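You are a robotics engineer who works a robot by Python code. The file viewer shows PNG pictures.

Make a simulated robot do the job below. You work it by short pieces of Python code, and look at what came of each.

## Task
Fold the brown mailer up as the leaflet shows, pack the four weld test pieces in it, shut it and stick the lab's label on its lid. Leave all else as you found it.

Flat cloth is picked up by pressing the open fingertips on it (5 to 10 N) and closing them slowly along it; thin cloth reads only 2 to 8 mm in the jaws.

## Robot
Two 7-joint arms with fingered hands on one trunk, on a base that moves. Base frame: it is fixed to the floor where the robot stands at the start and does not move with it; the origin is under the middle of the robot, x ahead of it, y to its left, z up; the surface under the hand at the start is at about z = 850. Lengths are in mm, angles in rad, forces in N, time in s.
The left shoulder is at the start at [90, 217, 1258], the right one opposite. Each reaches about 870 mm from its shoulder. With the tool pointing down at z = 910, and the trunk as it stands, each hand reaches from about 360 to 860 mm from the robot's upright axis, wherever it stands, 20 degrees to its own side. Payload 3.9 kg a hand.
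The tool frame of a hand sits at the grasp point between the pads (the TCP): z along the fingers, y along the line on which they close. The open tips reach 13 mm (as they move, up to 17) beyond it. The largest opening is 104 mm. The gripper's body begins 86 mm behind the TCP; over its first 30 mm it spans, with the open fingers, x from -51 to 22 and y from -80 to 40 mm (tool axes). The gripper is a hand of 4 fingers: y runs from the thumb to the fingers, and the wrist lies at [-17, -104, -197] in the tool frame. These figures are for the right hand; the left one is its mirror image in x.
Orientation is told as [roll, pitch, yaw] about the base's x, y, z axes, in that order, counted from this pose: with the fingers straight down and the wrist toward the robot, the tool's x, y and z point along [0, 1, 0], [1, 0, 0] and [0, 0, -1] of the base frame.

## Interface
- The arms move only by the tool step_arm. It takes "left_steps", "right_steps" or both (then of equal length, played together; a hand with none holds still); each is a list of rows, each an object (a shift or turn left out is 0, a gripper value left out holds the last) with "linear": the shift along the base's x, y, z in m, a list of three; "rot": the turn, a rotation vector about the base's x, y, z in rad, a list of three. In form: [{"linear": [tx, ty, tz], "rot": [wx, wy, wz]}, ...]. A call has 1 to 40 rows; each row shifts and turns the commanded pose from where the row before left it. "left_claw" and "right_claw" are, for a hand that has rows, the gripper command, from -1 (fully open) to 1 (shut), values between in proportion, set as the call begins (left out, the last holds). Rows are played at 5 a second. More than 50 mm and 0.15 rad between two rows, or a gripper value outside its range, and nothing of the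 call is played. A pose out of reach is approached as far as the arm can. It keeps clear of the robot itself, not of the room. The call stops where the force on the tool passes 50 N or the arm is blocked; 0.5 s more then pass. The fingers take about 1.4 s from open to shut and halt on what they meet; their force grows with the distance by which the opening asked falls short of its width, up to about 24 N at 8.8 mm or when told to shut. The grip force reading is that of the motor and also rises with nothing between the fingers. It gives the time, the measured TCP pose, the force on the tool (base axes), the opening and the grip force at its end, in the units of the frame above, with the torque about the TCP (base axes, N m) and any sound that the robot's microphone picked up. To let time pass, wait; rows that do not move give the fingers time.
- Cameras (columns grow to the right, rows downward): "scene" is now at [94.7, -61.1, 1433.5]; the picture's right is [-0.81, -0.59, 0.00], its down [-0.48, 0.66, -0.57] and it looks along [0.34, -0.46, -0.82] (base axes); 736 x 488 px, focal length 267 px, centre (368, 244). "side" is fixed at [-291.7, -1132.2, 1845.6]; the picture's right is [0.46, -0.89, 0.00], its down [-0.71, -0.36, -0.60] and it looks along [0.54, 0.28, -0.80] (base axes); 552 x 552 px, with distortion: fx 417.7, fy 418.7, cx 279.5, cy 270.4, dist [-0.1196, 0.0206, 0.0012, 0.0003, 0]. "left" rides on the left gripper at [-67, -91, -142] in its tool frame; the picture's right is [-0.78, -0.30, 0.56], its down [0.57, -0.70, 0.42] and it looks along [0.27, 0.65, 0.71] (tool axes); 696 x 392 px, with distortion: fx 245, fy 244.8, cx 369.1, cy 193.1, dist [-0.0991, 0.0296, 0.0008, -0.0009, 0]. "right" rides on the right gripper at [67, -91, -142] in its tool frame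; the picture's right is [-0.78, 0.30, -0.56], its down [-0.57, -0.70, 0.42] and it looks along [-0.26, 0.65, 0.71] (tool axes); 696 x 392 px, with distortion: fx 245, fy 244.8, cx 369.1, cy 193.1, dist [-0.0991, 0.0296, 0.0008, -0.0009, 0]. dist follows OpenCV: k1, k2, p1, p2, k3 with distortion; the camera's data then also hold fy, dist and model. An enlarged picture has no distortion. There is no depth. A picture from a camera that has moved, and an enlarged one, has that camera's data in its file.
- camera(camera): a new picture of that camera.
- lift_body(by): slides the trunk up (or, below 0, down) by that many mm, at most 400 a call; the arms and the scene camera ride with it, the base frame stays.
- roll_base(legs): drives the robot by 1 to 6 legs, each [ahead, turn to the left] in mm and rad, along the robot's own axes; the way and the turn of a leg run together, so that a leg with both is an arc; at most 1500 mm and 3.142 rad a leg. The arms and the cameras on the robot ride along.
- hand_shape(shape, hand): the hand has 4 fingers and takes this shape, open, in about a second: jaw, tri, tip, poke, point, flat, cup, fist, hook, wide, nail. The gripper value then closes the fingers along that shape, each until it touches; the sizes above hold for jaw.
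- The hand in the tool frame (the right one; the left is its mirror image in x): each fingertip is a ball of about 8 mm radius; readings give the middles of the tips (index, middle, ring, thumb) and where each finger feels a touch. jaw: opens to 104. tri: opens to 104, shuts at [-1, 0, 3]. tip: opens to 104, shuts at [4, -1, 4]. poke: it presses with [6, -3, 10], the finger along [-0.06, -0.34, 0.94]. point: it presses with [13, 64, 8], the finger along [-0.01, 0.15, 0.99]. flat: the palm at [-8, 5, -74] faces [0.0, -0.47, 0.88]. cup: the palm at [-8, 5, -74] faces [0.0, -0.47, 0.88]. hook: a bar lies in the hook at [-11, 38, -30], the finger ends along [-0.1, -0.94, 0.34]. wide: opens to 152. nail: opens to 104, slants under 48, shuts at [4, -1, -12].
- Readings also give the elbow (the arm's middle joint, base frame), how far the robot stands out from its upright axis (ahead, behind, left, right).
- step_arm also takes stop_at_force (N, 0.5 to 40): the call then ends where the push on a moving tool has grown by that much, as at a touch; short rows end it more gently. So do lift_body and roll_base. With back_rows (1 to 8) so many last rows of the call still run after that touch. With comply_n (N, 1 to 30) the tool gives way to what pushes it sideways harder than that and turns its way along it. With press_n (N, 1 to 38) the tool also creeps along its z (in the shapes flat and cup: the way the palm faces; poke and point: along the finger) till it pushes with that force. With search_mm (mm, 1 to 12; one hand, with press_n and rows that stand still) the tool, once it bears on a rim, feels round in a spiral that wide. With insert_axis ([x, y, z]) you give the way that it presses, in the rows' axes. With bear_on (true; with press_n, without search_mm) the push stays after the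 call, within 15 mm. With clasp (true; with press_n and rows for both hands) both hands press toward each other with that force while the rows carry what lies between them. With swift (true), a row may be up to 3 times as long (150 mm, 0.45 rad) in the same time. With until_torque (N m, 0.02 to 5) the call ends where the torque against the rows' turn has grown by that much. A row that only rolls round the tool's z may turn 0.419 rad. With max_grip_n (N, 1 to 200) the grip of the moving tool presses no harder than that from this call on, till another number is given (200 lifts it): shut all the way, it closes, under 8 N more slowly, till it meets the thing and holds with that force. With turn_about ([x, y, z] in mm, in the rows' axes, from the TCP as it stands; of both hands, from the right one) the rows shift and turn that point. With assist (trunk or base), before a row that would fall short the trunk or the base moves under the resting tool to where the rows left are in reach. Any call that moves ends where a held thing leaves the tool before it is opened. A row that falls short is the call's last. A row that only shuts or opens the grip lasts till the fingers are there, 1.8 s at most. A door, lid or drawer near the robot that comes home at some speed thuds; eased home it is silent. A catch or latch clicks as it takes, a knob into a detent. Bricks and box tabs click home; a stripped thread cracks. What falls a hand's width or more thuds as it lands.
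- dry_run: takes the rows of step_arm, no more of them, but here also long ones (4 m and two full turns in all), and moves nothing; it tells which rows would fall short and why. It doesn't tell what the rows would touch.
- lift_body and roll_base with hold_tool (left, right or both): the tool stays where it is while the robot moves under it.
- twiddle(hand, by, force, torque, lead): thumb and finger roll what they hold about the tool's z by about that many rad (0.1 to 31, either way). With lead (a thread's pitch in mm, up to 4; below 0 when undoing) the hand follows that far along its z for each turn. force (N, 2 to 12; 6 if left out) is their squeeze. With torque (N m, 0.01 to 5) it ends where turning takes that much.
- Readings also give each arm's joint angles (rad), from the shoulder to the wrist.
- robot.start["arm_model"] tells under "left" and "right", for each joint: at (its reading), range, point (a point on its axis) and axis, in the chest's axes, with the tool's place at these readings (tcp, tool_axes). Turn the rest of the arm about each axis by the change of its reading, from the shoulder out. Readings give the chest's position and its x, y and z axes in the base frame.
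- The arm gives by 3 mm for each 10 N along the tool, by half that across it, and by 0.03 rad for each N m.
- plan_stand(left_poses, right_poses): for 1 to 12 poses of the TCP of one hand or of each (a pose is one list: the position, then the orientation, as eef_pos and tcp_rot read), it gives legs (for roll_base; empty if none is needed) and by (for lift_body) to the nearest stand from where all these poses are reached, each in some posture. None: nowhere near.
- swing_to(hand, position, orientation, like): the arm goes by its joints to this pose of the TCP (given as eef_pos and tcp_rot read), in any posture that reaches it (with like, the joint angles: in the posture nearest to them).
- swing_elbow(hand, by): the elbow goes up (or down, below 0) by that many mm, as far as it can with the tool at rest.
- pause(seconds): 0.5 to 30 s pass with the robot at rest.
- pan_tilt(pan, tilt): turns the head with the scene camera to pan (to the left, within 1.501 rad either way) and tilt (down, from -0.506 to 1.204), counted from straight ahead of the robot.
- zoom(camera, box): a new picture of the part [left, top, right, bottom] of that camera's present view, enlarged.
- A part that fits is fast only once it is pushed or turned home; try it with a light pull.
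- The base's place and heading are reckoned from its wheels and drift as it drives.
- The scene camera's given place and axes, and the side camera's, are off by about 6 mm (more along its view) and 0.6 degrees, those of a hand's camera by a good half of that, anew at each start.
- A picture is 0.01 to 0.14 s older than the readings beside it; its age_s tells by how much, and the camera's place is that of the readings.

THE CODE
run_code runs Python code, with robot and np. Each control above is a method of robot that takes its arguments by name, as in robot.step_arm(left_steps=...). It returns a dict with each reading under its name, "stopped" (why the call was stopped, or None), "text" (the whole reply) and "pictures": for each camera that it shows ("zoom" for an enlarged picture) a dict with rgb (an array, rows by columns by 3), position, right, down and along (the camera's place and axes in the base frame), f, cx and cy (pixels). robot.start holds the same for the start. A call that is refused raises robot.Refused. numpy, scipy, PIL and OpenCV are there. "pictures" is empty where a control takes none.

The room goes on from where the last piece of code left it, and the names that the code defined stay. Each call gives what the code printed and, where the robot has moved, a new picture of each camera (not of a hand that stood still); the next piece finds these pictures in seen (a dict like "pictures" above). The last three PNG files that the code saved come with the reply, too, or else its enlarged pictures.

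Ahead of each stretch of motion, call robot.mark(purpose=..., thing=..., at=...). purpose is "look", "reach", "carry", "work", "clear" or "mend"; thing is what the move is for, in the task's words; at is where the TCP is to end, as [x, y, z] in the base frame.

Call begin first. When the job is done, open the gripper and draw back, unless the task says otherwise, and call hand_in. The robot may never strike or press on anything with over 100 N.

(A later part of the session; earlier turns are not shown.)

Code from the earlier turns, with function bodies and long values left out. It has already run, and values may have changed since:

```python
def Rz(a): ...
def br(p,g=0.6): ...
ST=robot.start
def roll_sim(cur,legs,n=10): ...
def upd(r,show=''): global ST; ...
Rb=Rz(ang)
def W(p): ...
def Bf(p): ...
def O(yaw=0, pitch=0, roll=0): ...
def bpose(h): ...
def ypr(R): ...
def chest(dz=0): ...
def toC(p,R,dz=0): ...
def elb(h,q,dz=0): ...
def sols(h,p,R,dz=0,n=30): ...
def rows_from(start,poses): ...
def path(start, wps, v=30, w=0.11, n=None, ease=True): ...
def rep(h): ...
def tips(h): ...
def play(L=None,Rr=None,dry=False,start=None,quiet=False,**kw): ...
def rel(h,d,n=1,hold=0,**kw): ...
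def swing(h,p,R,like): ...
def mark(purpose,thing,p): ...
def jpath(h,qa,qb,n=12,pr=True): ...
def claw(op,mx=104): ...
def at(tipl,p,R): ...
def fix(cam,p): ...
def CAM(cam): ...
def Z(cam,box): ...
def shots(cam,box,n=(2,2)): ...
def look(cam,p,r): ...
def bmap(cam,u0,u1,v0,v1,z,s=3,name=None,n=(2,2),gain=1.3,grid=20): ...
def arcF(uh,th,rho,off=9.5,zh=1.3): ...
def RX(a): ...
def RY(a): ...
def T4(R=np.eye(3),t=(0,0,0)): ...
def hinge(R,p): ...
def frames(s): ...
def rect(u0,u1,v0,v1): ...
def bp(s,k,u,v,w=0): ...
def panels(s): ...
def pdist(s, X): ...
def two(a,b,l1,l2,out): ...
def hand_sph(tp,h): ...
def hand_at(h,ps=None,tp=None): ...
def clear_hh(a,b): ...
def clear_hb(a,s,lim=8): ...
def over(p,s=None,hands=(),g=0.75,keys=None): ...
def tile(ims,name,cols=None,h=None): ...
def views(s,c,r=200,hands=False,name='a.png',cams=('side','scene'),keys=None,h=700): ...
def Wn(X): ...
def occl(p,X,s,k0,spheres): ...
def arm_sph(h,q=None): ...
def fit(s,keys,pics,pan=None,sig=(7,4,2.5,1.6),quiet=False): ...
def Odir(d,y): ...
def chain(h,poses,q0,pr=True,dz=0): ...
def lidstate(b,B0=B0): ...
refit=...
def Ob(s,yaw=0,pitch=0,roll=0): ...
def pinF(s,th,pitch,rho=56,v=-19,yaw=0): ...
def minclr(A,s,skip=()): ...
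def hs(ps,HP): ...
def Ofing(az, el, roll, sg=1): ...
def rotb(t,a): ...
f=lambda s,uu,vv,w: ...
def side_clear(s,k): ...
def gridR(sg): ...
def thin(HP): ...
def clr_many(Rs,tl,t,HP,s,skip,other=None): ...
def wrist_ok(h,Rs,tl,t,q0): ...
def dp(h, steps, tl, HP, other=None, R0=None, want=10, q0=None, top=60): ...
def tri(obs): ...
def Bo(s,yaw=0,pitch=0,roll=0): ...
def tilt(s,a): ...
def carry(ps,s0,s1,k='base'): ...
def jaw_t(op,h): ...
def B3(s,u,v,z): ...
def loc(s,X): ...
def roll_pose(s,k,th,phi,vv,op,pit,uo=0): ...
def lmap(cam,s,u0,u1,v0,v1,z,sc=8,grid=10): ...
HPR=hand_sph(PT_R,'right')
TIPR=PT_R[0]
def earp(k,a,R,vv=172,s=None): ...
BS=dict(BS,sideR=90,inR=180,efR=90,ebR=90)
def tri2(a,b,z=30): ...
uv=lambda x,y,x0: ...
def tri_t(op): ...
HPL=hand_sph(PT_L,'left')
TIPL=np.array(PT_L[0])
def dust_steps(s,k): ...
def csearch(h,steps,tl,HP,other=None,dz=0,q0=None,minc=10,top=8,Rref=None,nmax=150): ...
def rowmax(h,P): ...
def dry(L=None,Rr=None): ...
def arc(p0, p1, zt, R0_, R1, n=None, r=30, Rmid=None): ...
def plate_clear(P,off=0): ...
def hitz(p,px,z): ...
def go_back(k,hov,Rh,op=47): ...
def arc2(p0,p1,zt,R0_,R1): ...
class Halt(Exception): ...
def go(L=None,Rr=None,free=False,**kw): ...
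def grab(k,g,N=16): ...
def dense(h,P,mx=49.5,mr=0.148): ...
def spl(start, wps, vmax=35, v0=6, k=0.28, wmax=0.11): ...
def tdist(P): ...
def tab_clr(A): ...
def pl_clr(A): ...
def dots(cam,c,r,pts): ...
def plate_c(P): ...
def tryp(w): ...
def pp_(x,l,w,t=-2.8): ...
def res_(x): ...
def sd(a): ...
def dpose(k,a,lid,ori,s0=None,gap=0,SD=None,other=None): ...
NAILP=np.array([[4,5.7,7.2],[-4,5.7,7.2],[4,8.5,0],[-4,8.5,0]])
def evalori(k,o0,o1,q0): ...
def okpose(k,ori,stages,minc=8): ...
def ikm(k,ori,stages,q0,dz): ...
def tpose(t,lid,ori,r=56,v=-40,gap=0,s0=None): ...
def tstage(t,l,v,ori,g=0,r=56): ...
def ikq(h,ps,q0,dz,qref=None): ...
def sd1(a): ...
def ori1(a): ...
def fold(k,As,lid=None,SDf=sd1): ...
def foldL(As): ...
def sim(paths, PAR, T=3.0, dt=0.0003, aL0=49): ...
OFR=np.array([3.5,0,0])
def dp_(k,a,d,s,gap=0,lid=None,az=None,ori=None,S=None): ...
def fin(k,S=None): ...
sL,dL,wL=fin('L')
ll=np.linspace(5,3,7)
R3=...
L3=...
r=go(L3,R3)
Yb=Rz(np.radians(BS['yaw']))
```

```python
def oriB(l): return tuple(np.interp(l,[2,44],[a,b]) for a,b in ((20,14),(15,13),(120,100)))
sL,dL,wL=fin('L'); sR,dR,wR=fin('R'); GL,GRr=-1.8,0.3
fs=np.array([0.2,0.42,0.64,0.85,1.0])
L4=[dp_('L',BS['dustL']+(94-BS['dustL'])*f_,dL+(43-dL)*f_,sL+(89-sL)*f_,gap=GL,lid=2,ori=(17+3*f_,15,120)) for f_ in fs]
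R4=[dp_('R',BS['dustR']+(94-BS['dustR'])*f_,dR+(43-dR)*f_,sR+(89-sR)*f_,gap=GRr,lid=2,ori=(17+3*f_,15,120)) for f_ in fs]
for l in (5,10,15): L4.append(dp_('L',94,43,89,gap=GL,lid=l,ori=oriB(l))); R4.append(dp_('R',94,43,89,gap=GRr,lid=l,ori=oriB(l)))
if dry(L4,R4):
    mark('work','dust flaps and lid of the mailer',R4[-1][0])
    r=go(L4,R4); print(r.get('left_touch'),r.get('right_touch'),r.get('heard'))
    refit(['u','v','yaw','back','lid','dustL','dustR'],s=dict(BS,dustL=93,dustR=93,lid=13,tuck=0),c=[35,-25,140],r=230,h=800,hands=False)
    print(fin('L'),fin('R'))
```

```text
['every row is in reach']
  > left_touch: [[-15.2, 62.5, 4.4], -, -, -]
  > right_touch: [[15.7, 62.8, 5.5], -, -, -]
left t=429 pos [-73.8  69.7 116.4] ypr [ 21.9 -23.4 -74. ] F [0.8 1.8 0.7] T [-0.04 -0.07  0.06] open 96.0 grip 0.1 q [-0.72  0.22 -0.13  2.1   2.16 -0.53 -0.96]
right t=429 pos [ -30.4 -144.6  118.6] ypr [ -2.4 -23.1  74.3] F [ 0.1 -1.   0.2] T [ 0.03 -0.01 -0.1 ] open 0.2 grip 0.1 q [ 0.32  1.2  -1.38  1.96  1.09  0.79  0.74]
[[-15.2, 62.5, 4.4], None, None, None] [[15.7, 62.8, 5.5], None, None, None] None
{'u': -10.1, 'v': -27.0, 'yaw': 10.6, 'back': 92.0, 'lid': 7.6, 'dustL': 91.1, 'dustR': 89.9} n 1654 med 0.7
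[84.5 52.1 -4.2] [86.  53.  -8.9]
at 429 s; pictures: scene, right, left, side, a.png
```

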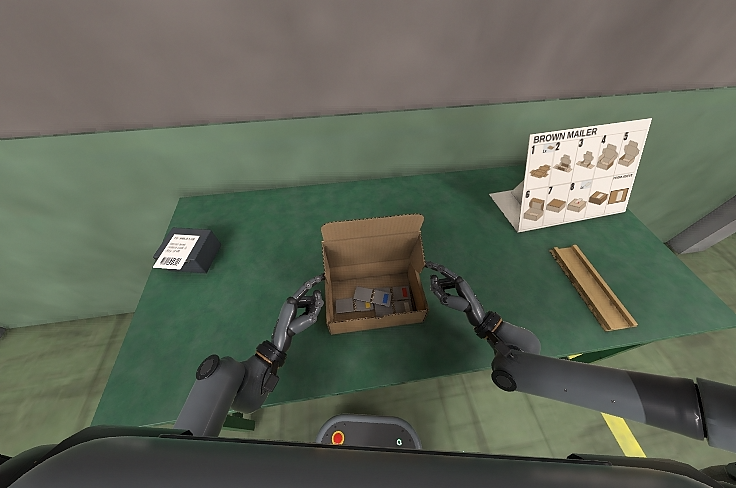

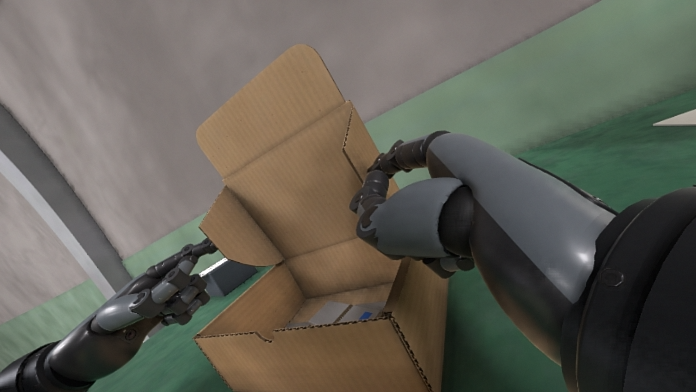

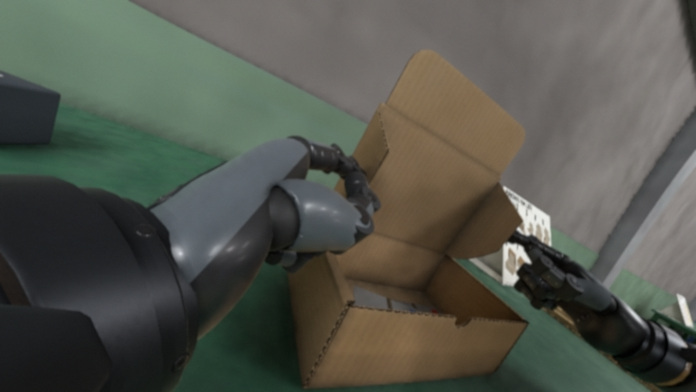

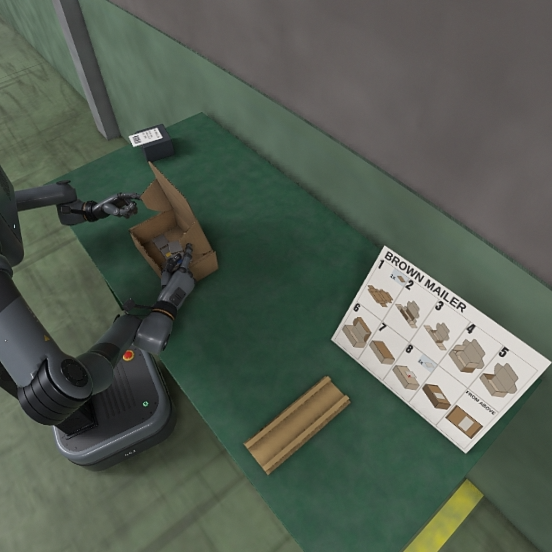

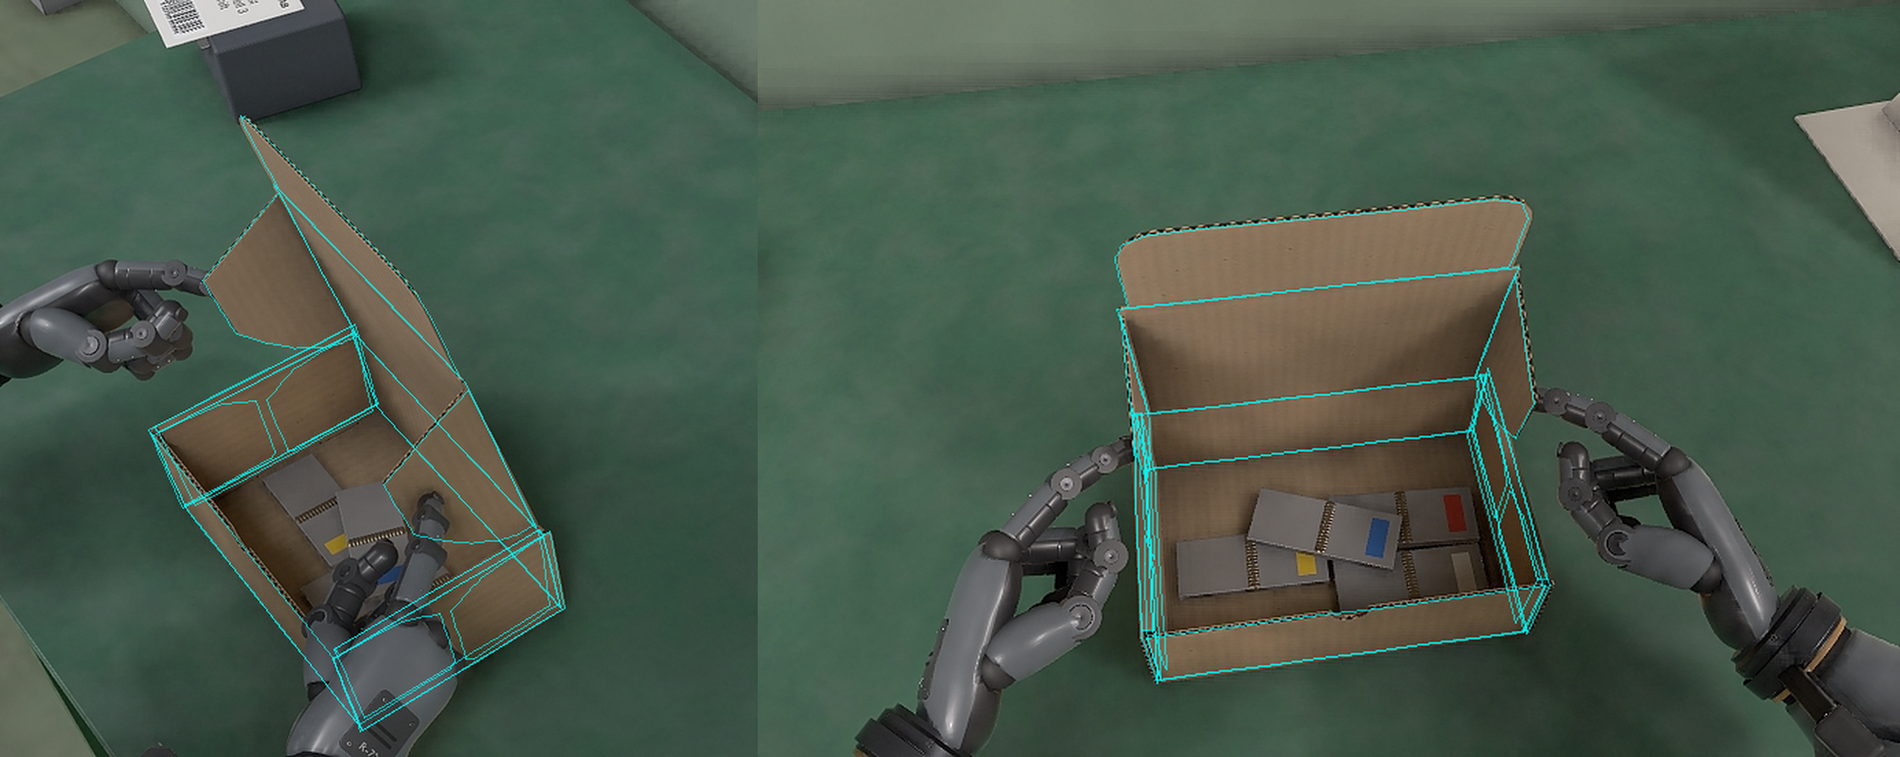

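```python
Yb=Rz(np.radians(BS['yaw'])); vb=Yb[:,1]; ub=Yb[:,0]
def lidrot(h,dls,inw,oris,S=None):
    S=S or BS; k='L' if h=='left' else 'R'; sg=1 if k=='L' else -1; TIP=TIPL if k=='L' else TIPR; of=OFR if k=='R' else 0
    p,R=bpose(h); x=p-of+R@TIP; F0=frames(S)['lid']; xl=(x-F0[:3,3])@F0[:3,:3]; out=[]
    for dl,iw,o in zip(dls,inw,oris):
        F=frames(dict(S,lid=S['lid']+dl))['lid']; out.append(at(TIP,F[:3,:3]@(xl-[0,sg*iw,0])+F[:3,3]+of,Yb@Ofing(*o,sg) if o is not None else R))
    return out
dls=[2,4.5,7]; inw=[1.2,2.2,3]; oris=[oriB(15+d) for d in dls]
r=go(lidrot('left',dls,inw,oris),lidrot('right',dls,inw,oris)); print(r.get('left_touch'),r.get('right_touch'),r.get('heard'))
refit(['u','v','yaw','back','lid','dustL','dustR'],s=dict(BS,dustL=93,dustR=93,lid=12),c=[35,-25,140],r=230,h=800,hands=False)
print(fin('L'),fin('R'))
```

```text
> left_touch: [[-15.4, 62.6, 5.2], -, -, -]
  > right_touch: [[15.6, 64.1, 5.9], -, -, -]
left t=430 pos [-81.5  62.7 111.1] ypr [ 23.  -19.7 -75.3] F [ 0.4  1.9 -0.1] T [-0.04 -0.04  0.06] open 96.0 grip 0.1 q [-0.74  0.25 -0.16  2.11  2.18 -0.49 -0.93]
right t=430 pos [ -42.4 -143.2  112.8] ypr [ -1.1 -20.1  74.9] F [ 1.4 -1.1 -0.2] T [ 0.01  0.02 -0.11] open 96.2 grip 0.1 q [ 0.32  1.21 -1.41  1.96  1.07  0.78  0.8 ]
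[[-15.4, 62.6, 5.2], None, None, None] [[15.6, 64.1, 5.9], None, None, None] None
{'u': -10.1, 'v': -27.3, 'yaw': 10.6, 'back': 91.8, 'lid': 9.3, 'dustL': 95.1, 'dustR': 94.3} n 1611 med 0.8
[78.5 58.3 -5.1] [80.8 61.4 -9.1]
at 431 s; pictures: scene, right, left, side, a.png
```

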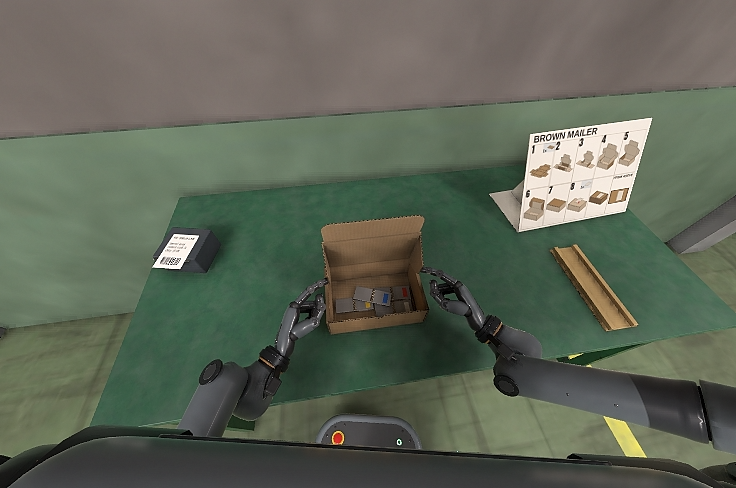

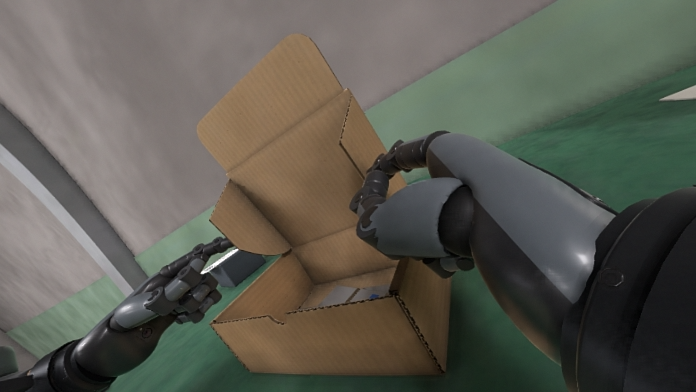

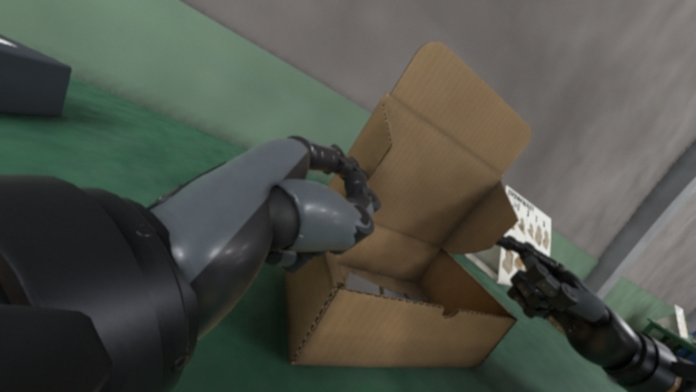

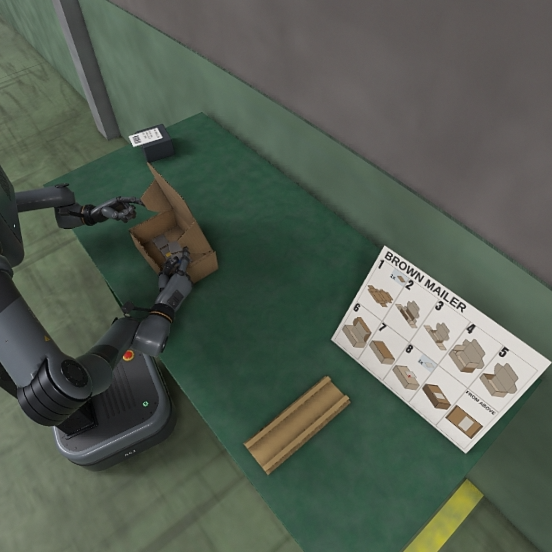

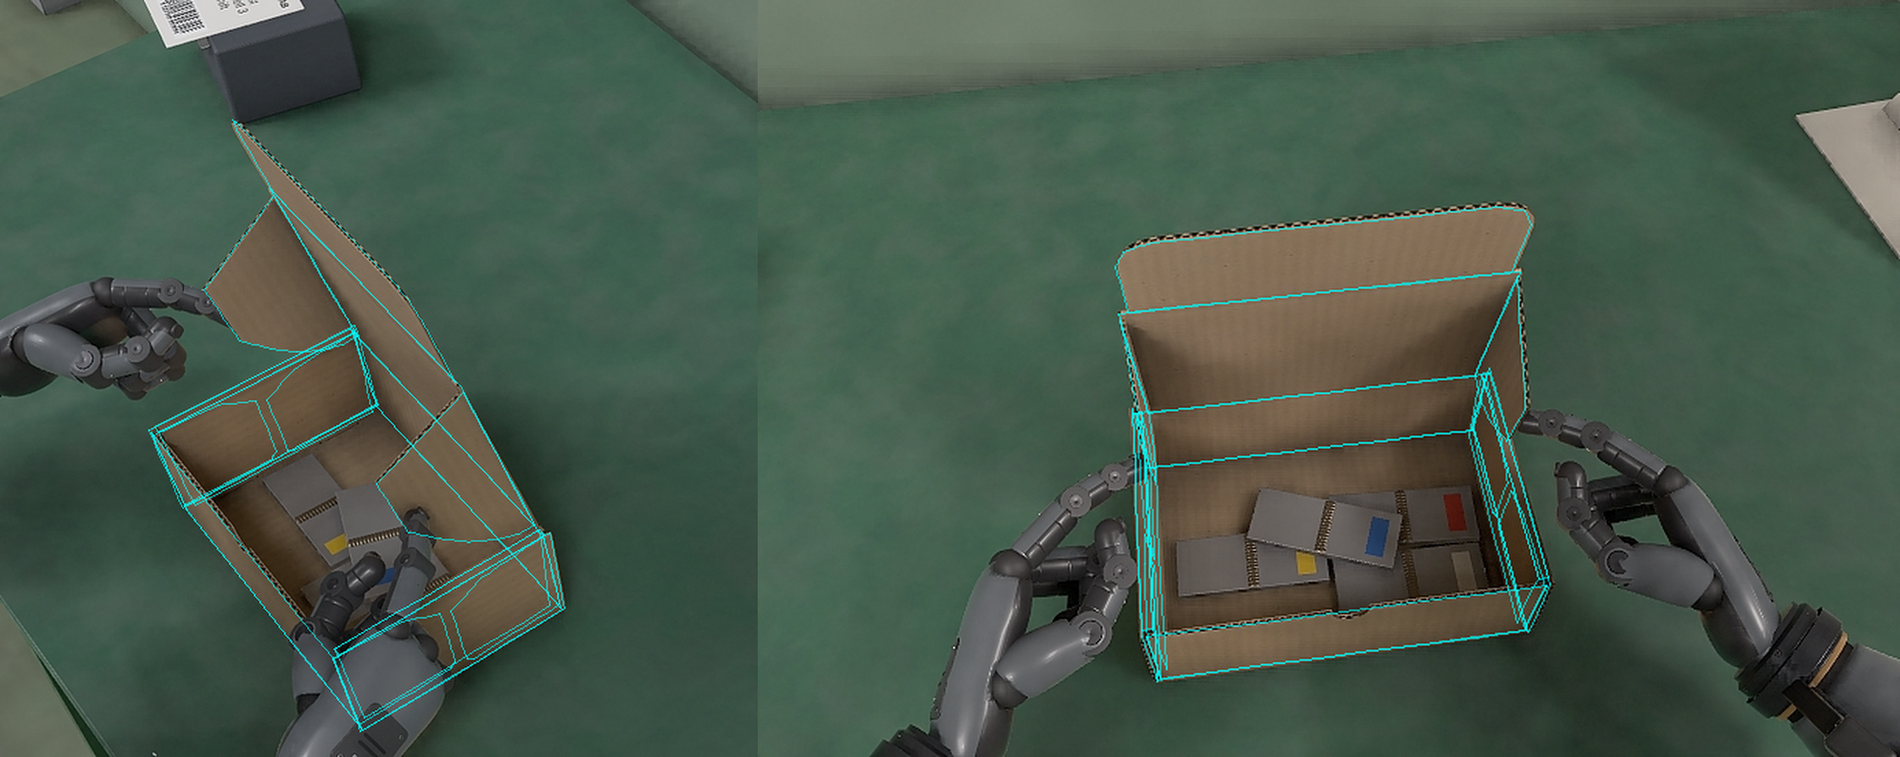

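```python
GL,GRr=-4.0,0.0
seq=[(86,80,58,8,(14,14,111)),(76,88,50,6,(11,14,113)),(72,100,39,5,(9,14,115)),(76,109,30,5,(10,14,116)),(85,111,27,5,(14,14,116)),(94,111,27,5,(17,14,116)),(94,111,27,8,(17,14,116)),(94,111,27,13,(17,14,115)),(94,111,27,18,(17,14,114)),(94,111,27,22,(17,14,113))]
L5=[dp_('L',a,d,s,gap=GL,lid=l,ori=o) for a,s,d,l,o in seq]; R5=[dp_('R',a,d,s,gap=GRr,lid=l,ori=o) for a,s,d,l,o in seq]
for (a,s,d,l,o),x in zip(seq,R5): print(x[0].round(),clear_hb(hs((x[0]-OFR,x[1]),HPR),dict(BS,dustR=a,lid=l),14))
if dry(L5,R5):
    mark('mend','dust flaps and lid of the mailer',R5[-1][0])
    r=go(L5,R5); print(r.get('left_touch'),r.get('right_touch'),r.get('heard'))
    refit(['u','v','yaw','back','lid','dustL','dustR'],s=dict(BS,dustL=93,dustR=93,lid=18),c=[25,-25,140],r=230,h=800,hands=False)
    print(fin('L'),fin('R'))
```

```text
[ -34. -154.  114.] ['dustR-idx 9', 'dustR-idxtip 0']
[ -19. -162.  124.] ['dustR-idx 8', 'dustR-idxtip 0']
[  -6. -162.  137.] ['dustR-idx 8', 'dustR-idxtip 0', 'dustR-thtip 13']
[   0. -156.  146.] ['dustR-idx 8', 'dustR-idxtip 0', 'dustR-th 12', 'dustR-thtip 13']
[  -1. -147.  148.] ['dustR-idx 8', 'dustR-idxtip -0']
[  -3. -141.  148.] ['dustR-idx 9', 'dustR-idxtip 0']
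[  -9. -142.  145.] ['dustR-idx 9', 'dustR-idxtip -0']
[ -18. -143.  142.] ['dustR-idx 9', 'dustR-idxtip 0']
[ -27. -145.  138.] ['dustR-idx 9', 'dustR-idxtip -0']
[ -34. -145.  134.] ['dustR-idx 9', 'dustR-idxtip 0']
['every row is in reach']
  > left_touch: [[-15.1, 62.4, 6.0], -, -, -]
  > right_touch: [[14.4, 62.8, 4.8], -, -, -]
left t=433 pos [-79.   67.2 131. ] ypr [ 21.5 -22.3 -74.5] F [0.8 1.4 0.2] T [-0.06  0.02  0.05] open 0.0 grip 0.0 q [-0.74  0.28 -0.14  2.16  2.17 -0.48 -0.91]
right t=433 pos [ -33.1 -146.8  133.1] ypr [ -0.7 -22.1  74.9] F [ 0.9 -1.5  0.8] T [ 0.04 -0.02 -0.09] open 96.2 grip 0.1 q [ 0.34  1.25 -1.39  1.99  1.07  0.77  0.8 ]
[[-15.1, 62.4, 6.0], None, None, None] [[14.4, 62.8, 4.8], None, None, None] None
{'u': -10.2, 'v': -26.8, 'yaw': 10.3, 'back': 88.9, 'lid': 14.2, 'dustL': 87.3, 'dustR': 91.2} n 1576 med 1.0
[102.9  53.2   1.2] [103.6  50.  -10.7]
at 433 s; pictures: scene, right, left, side, a.png
```

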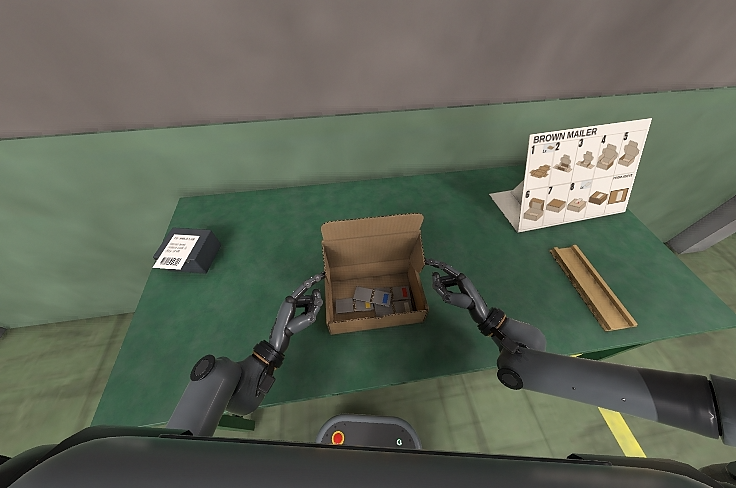

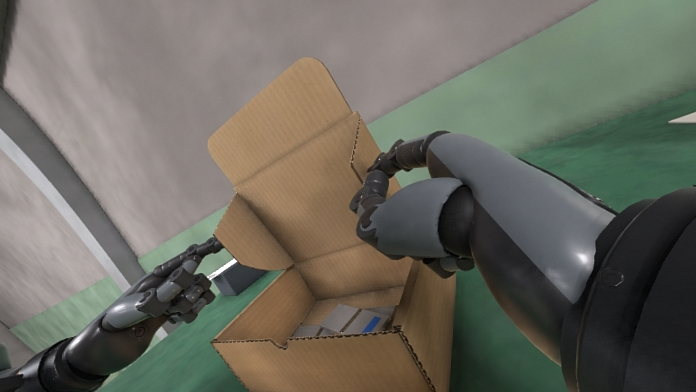

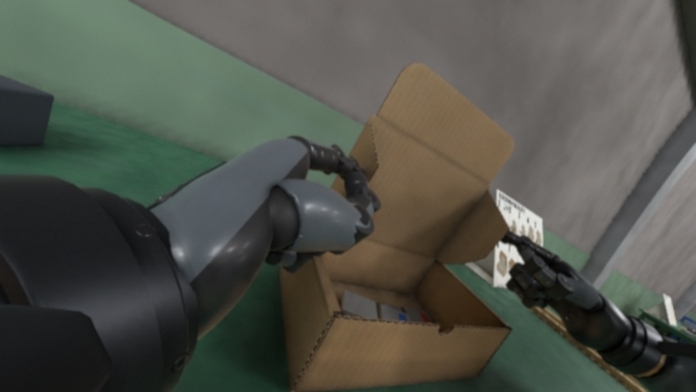

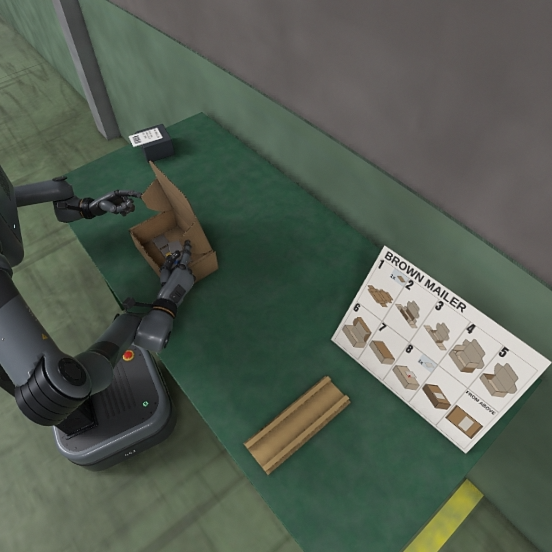

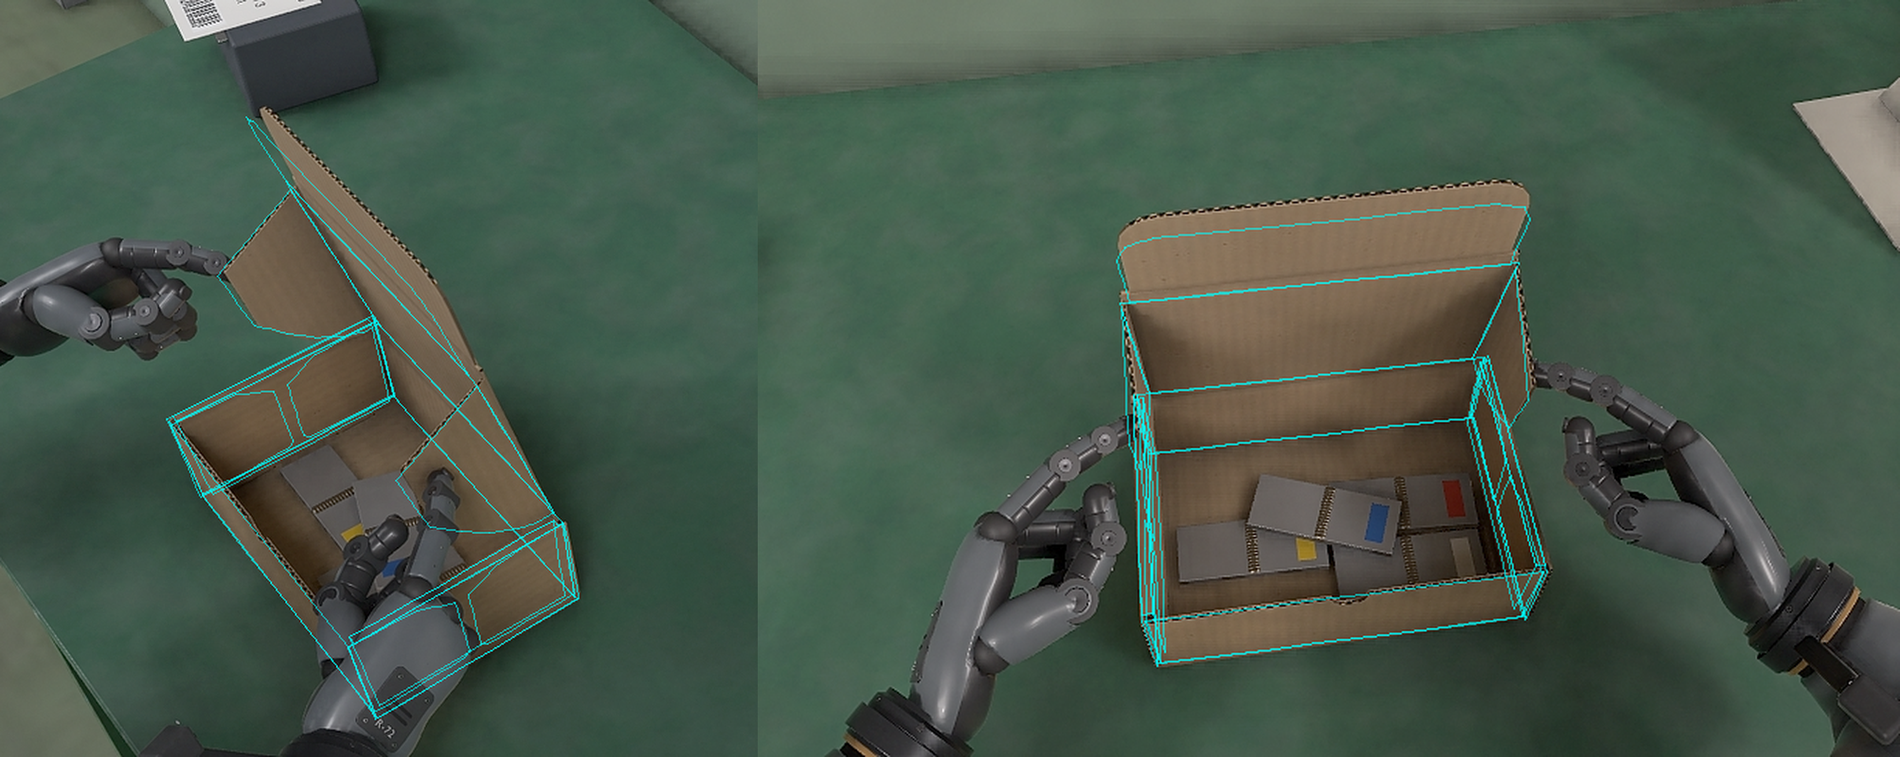

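```python
refit(['u','v','yaw','back','lid','dustL','dustR'],s=dict(BS,dustL=93,dustR=93,lid=7.5,back=92),c=[25,-25,140],r=230,h=800,hands=False,show=False)
print(fin('L'),fin('R'))
ims=[br(look('right',B3(BS,58,112,84),32),0.5),br(look('left',B3(BS,58,-112,84),32),0.5),br(look('scene',B3(BS,55,112,85),45),0.5),br(look('scene',B3(BS,55,-112,85),45),0.5),br(look('side',B3(BS,55,112,85),45),0.5),br(look('side',B3(BS,55,-112,85),45),0.5)]
tile(ims[:2],'a.png',2,h=520); tile(ims[2:],'b.png',2,h=560)
```

```text
{'u': -10.3, 'v': -26.9, 'yaw': 10.6, 'back': 91.9, 'lid': 7.1, 'dustL': 92.8, 'dustR': 89.9} n 1644 med 0.7
[98.1 55.5 -4.1] [99.2 54.  -9.5]
at 433 s; pictures: a.png, b.png
```

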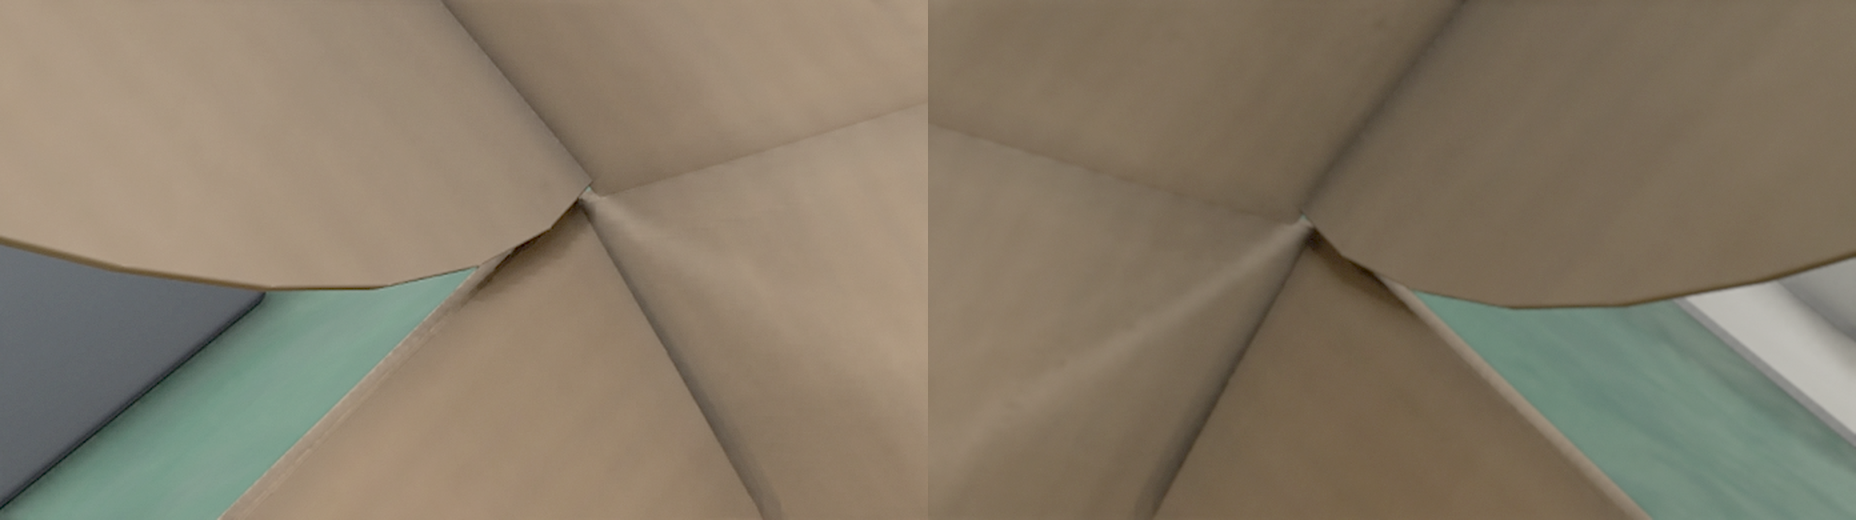

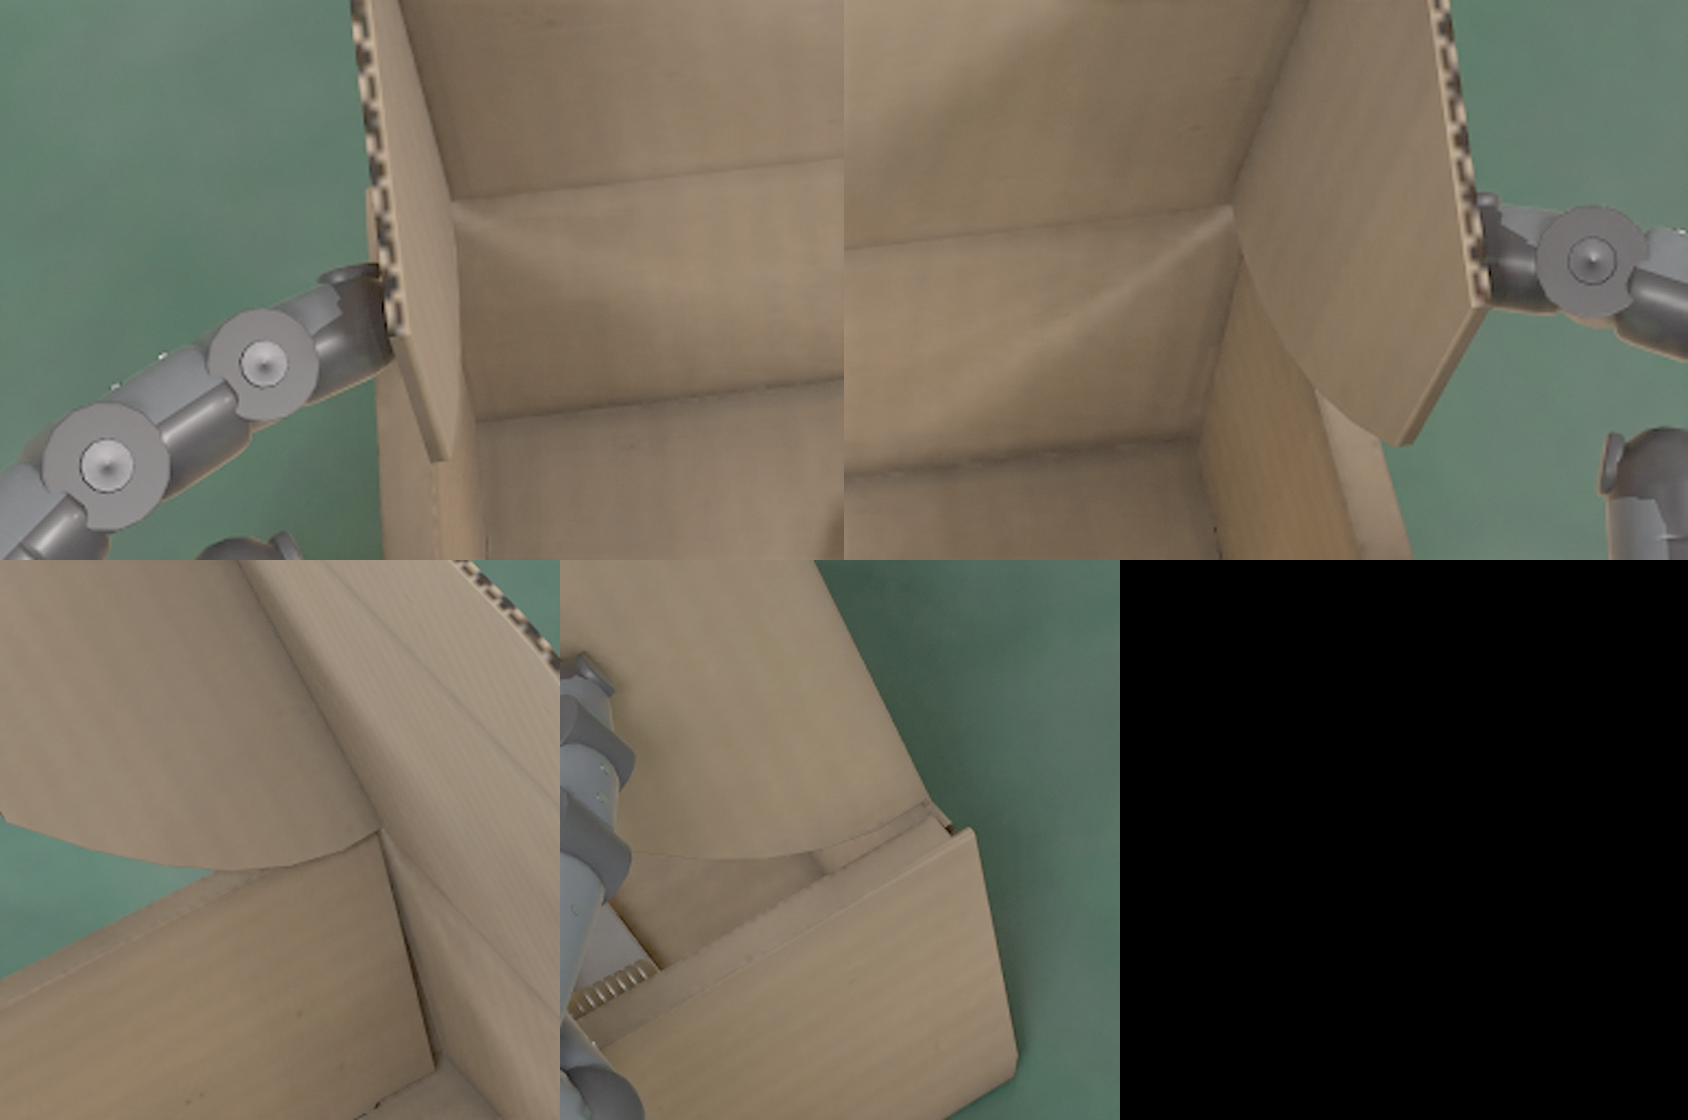

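```python
r=upd(robot.pause(seconds=1.5)); 
print([l for l in r['text'].split('\n') if 'force' in l or 'torque' in l or 'touch' in l or 'fingertips' in l])
for h,k in (('left','L'),('right','R')):
    Fw=np.array(r.get(h+'_mean force',r[h+'_ft_force'])); Fb=Rb.T@Fw; Fl=frames(BS)['dust'+k][:3,:3].T@Fb; s,d,w=fin(k); sg=1 if k=='L' else -1
    print(h,'s,d,n comps',(Fl*[1,sg,-1]).round(2),'M flap',round(-Fl[2]*d/1e3,3),'M lid',round(-(sg*Fl[1]*s-Fl[0]*d)/1e3,3))
```

```text
> left_touch: [[-15.2, 62.3, 5.9], -, -, -]
  > right_touch: [[15.3, 61.6, 5.3], -, -, -]
['left_ft_force: [0.6, 1.5, -0.1]', 'left_mean force: [0.64, 0.86, 0.32]', 'left_torque: [-0.01, 0.0, 0.06]', 'left_grip_force: 0.2', 'left_fingertips: [[-12.6, 62.2, 0.6], [11.7, -7.3, -56.9], [29.8, -10.2, -61.1], [-19.1, 29.2, -25.5]]', 'left_touch: [[-15.2, 62.3, 5.9], -, -, -]', 'right_ft_force: [-0.1, -1.3, 0.7]', 'right_mean force: [-0.34, -1.13, 0.52]', 'right_torque: [0.0, -0.04, -0.03]', 'right_grip_force: 0.1', 'right_fingertips: [[13.1, 62.1, 0.1], [-10.7, -7.2, -55.4], [-29.5, -10.1, -60.5], [18.8, 30.0, -26.6]]', 'right_touch: [[15.3, 61.6, 5.3], -, -, -]']
left s,d,n comps [ 0.28 -0.34  1.03] M flap 0.057 M lid 0.049
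right s,d,n comps [ 0.49 -0.22  1.17] M flap 0.064 M lid 0.048
at 435 s; pictures: scene, left, side
```

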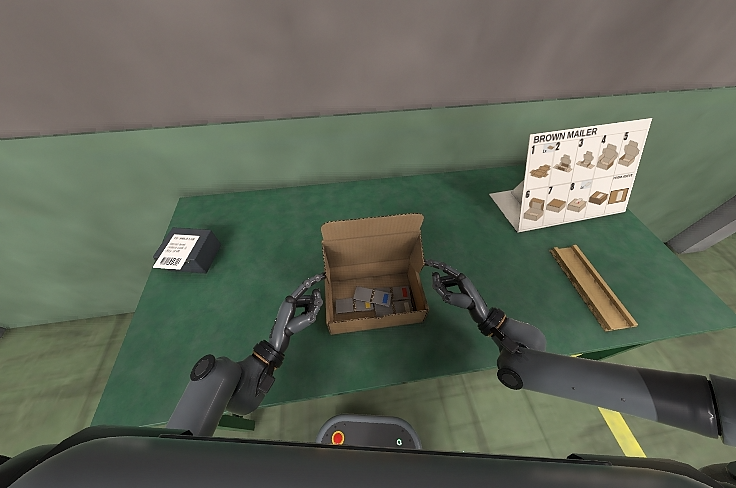

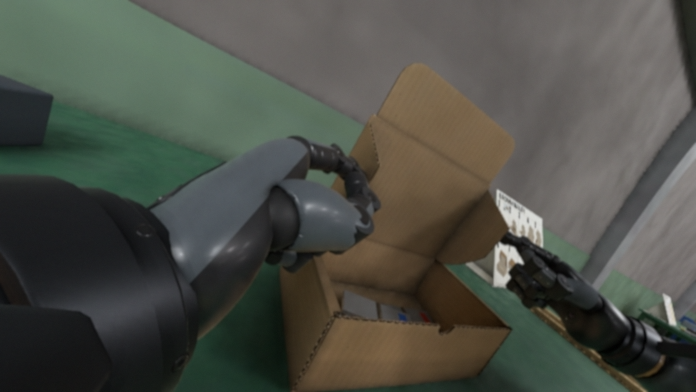

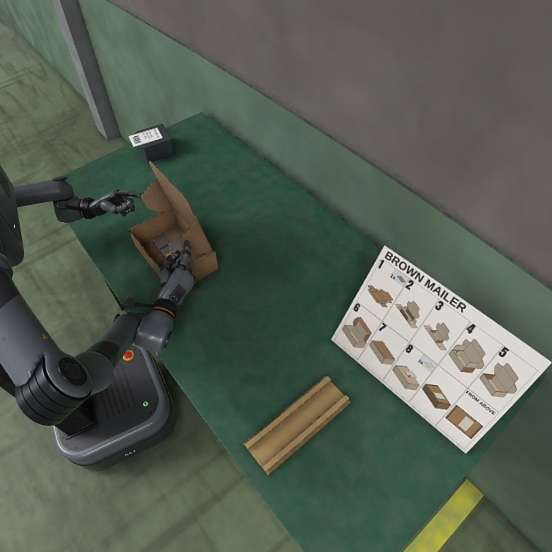

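```python
def cpose(k,l,ori,s=112,back=9.8,vt=90,S=None):
    S=dict(S or BS,lid=l); sg=1 if k=='L' else -1
    x=bp(S,'lid',154.5+s,sg*vt,-back); ps=at(TIPL if k=='L' else TIPR,x,Yb@Ofing(*ori,sg)); return ps
def cinfo(ps,l,a=93):
    S=dict(BS,lid=l,dustL=a,dustR=a); A=hs(ps,HPL); D=pdist(S,A[0]); o=[]
    for k in ('lid','dustL'):
        d=D[k]-A[1]-1.3
        if k=='dustL': d=np.where(np.char.startswith(A[2],'idx'),99,d)
        i=d.argmin(); F=frames(S)['dustL']; x=(A[0][i]-F[:3,3])@F[:3,:3]; o.append('%s-%s %.1f (s%.0f d%.0f)'%(k,A[2][i],d[i],x[0]-154.5,x[1]-110))
    return o,[x for x in clear_hb(A,S,12) if 'idx' not in x]
for az in (5,-3,-10):
  for l,roll in ((4,108),(25,116),(47,124)):
    ps=cpose('L',l,(az,12,roll)); print(az,l,*cinfo(ps,l),ikq('left',ps,ST['left_joint angles'],0)[1],ikq('right',cpose('R',l,(az,12,roll)),ST['right_joint angles'],0)[1],(ps[0]+ps[1]@[17,-104,-197]).round())
ims=[br(look('scene',bpose('right')[0]+[20,0,20],70),0.5),br(look('side',bpose('left')[0]+[20,0,20],70),0.5)]; tile(ims,'a.png',2,h=600)
```

```text
5 4 ['lid-idx -3.0 (s117 d-5)', 'dustL-th -4.1 (s107 d51)'] ['dustL-mid 10', 'dustL-th -4', 'dustL-thtip -4'] 0.43 0.68 [-157.  237.  153.]
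5 25 ['lid-idx -1.4 (s118 d-7)', 'dustL-thtip -3.1 (s123 d24)'] ['dustL-mid 12', 'dustL-th -3', 'dustL-thtip -3'] 0.47 0.72 [-185.  237.  126.]
5 47 ['lid-idxtip 0.5 (s112 d-9)', 'dustL-thtip -2.2 (s131 d19)'] ['lid-thtip 11', 'dustL-th -2', 'dustL-thtip -2'] 0.59 0.84 [-207.  238.   85.]
-3 4 ['lid-idx 0.1 (s116 d-9)', 'dustL-thtip 0.6 (s115 d22)'] ['dustL-th 2', 'dustL-thtip 1'] 0.5 0.83 [-132.  263.  153.]
-3 25 ['lid-idxtip 0.5 (s112 d-9)', 'dustL-thtip 1.4 (s122 d20)'] ['dustL-th 3', 'dustL-thtip 1'] 0.54 0.85 [-160.  261.  126.]
-3 47 ['lid-idxtip 0.5 (s112 d-9)', 'dustL-thtip 2.1 (s128 d16)'] ['lid-thtip 10', 'dustL-th 3', 'dustL-thtip 2'] 0.61 0.88 [-180.  261.   85.]
-10 4 ['lid-idxtip 0.5 (s112 d-9)', 'dustL-thtip 4.2 (s114 d18)'] ['dustL-th 6', 'dustL-thtip 4'] 0.58 0.83 [-108.  283.  153.]
-10 25 ['lid-idxtip 0.5 (s112 d-9)', 'dustL-thtip 4.8 (s120 d16)'] ['dustL-th 7', 'dustL-thtip 5'] 0.61 0.85 [-135.  280.  126.]
-10 47 ['lid-idxtip 0.5 (s112 d-9)', 'dustL-thtip 5.3 (s125 d13)'] ['lid-thtip 10', 'dustL-th 7', 'dustL-thtip 5'] 0.59 0.78 [-155.  277.   85.]
at 435 s; pictures: a.png
```

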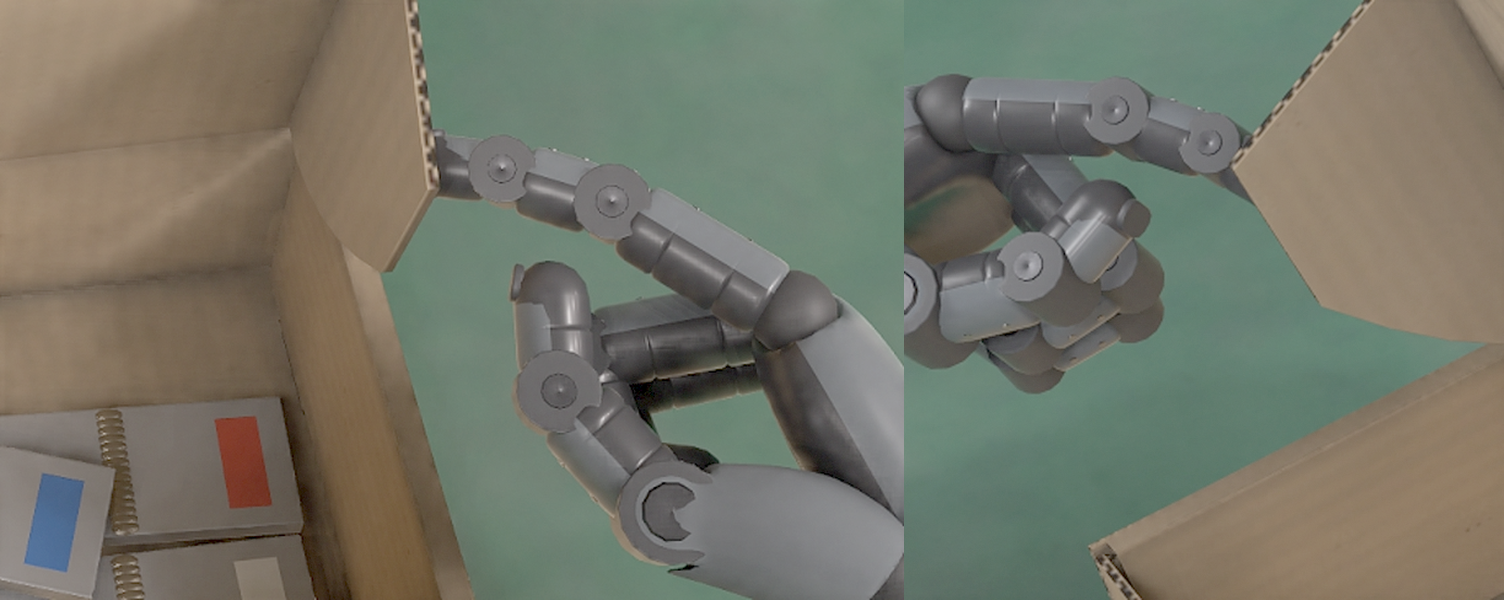

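```python
def thumb_gap(k,ps,l,a):
    S=dict(BS,lid=l,dustL=a,dustR=a); A=hs(ps,HPL if k=='L' else HPR); F=frames(S)['dust'+k]; X=(A[0]-F[:3,3])@F[:3,:3]; sg=1 if k=='L' else -1
    d=sg*X[:,1]-110; s=X[:,0]-154.5; sel=np.char.startswith(A[2],'th')&(d>0)&(d<69)&(s<142.5-0.355*d+3)
    return (-X[sel,2]-A[1][sel]-1.3).min()
CG={'L':-1.5,'R':3.0}
def cgrip(k,l,s,ori,a=94,back=11.0,out=0):
    sg=1 if k=='L' else -1; ps=cpose(k,l,ori,s=s,back=back); g=thumb_gap(k,ps,l,a)
    return (ps[0]+sg*vb*(CG[k]-g+out)+(OFR if k=='R' else 0),ps[1])
def cpath(k):
    sg=1 if k=='L' else -1; h='left' if k=='L' else 'right'; of=OFR if k=='R' else 0
    w=[dp_(k,72,50,102,gap=(GL if k=='L' else GRr)+1,lid=5,ori=(12,14,114))]
    p1=cpose(k,3,(4,13,114),s=118,back=-12,vt=136); w.append((p1[0]+of,p1[1]))
    p2=cpose(k,3,(1,12,114),s=122,back=17,vt=123); w.append((p2[0]+of,p2[1]))
    w.append(cgrip(k,3,122,(2,12,114),back=18,out=12)); w.append(cgrip(k,3,122,(2,12,114),back=14))
    return spl(bpose(h),w,vmax=17,v0=8,k=0.4,wmax=0.08)
L6=cpath('L'); R6=cpath('R'); print(len(L6),len(R6))
n=max(len(L6),len(R6)); L6+=[L6[-1]]*(n-len(L6)); R6+=[R6[-1]]*(n-len(R6))
for x in R6:
    A=hs((x[0]-OFR,x[1]),HPR); print(x[0].round(),[ (a,minclr(A,dict(BS,lid=3,dustR=a),[('lid','')])) for a in (62,78)],[c for c in clear_hb(A,dict(BS,lid=3),10) if 'lid' in c])
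dry(L6,R6)
```

```text
10 9
[ -28. -156.  134.] [(62, (-6.7, 'dustR-idx')), (78, (-4.0, 'dustR-idxtip'))] []
[ -18. -165.  138.] [(62, (-8.2, 'dustR-idxtip')), (78, (5.0, 'dustR-idxtip'))] []
[  -5. -166.  145.] [(62, (-3.7, 'dustR-idxtip')), (78, (8.2, 'dustR-idxtip'))] []
[  10. -166.  155.] [(62, (3.6, 'dustR-idxtip')), (78, (11.7, 'dustR-idxtip'))] []
[  24. -165.  161.] [(62, (10.4, 'dustR-th')), (78, (14.7, 'dustR-idxtip'))] []
[  41. -156.  164.] [(62, (10.6, 'dustR-th')), (78, (13.5, 'dustR-idxtip'))] []
[  45. -144.  165.] [(62, (2.8, 'dustR-th')), (78, (9.8, 'dustR-idxtip'))] ['lid-idxtip 10']
[  42. -130.  165.] [(62, (-10.0, 'dustR-th')), (78, (2.5, 'dustR-th'))] ['lid-idx 8', 'lid-idxtip 8']
[  37. -122.  165.] [(62, (-10.3, 'dustR-th')), (78, (-6.9, 'dustR-th'))] ['lid-idx 4', 'lid-idxtip 5']
[  37. -122.  165.] [(62, (-10.3, 'dustR-th')), (78, (-6.9, 'dustR-th'))] ['lid-idx 4', 'lid-idxtip 5']
['every row is in reach']
at 435 s; pictures: scene, side
```

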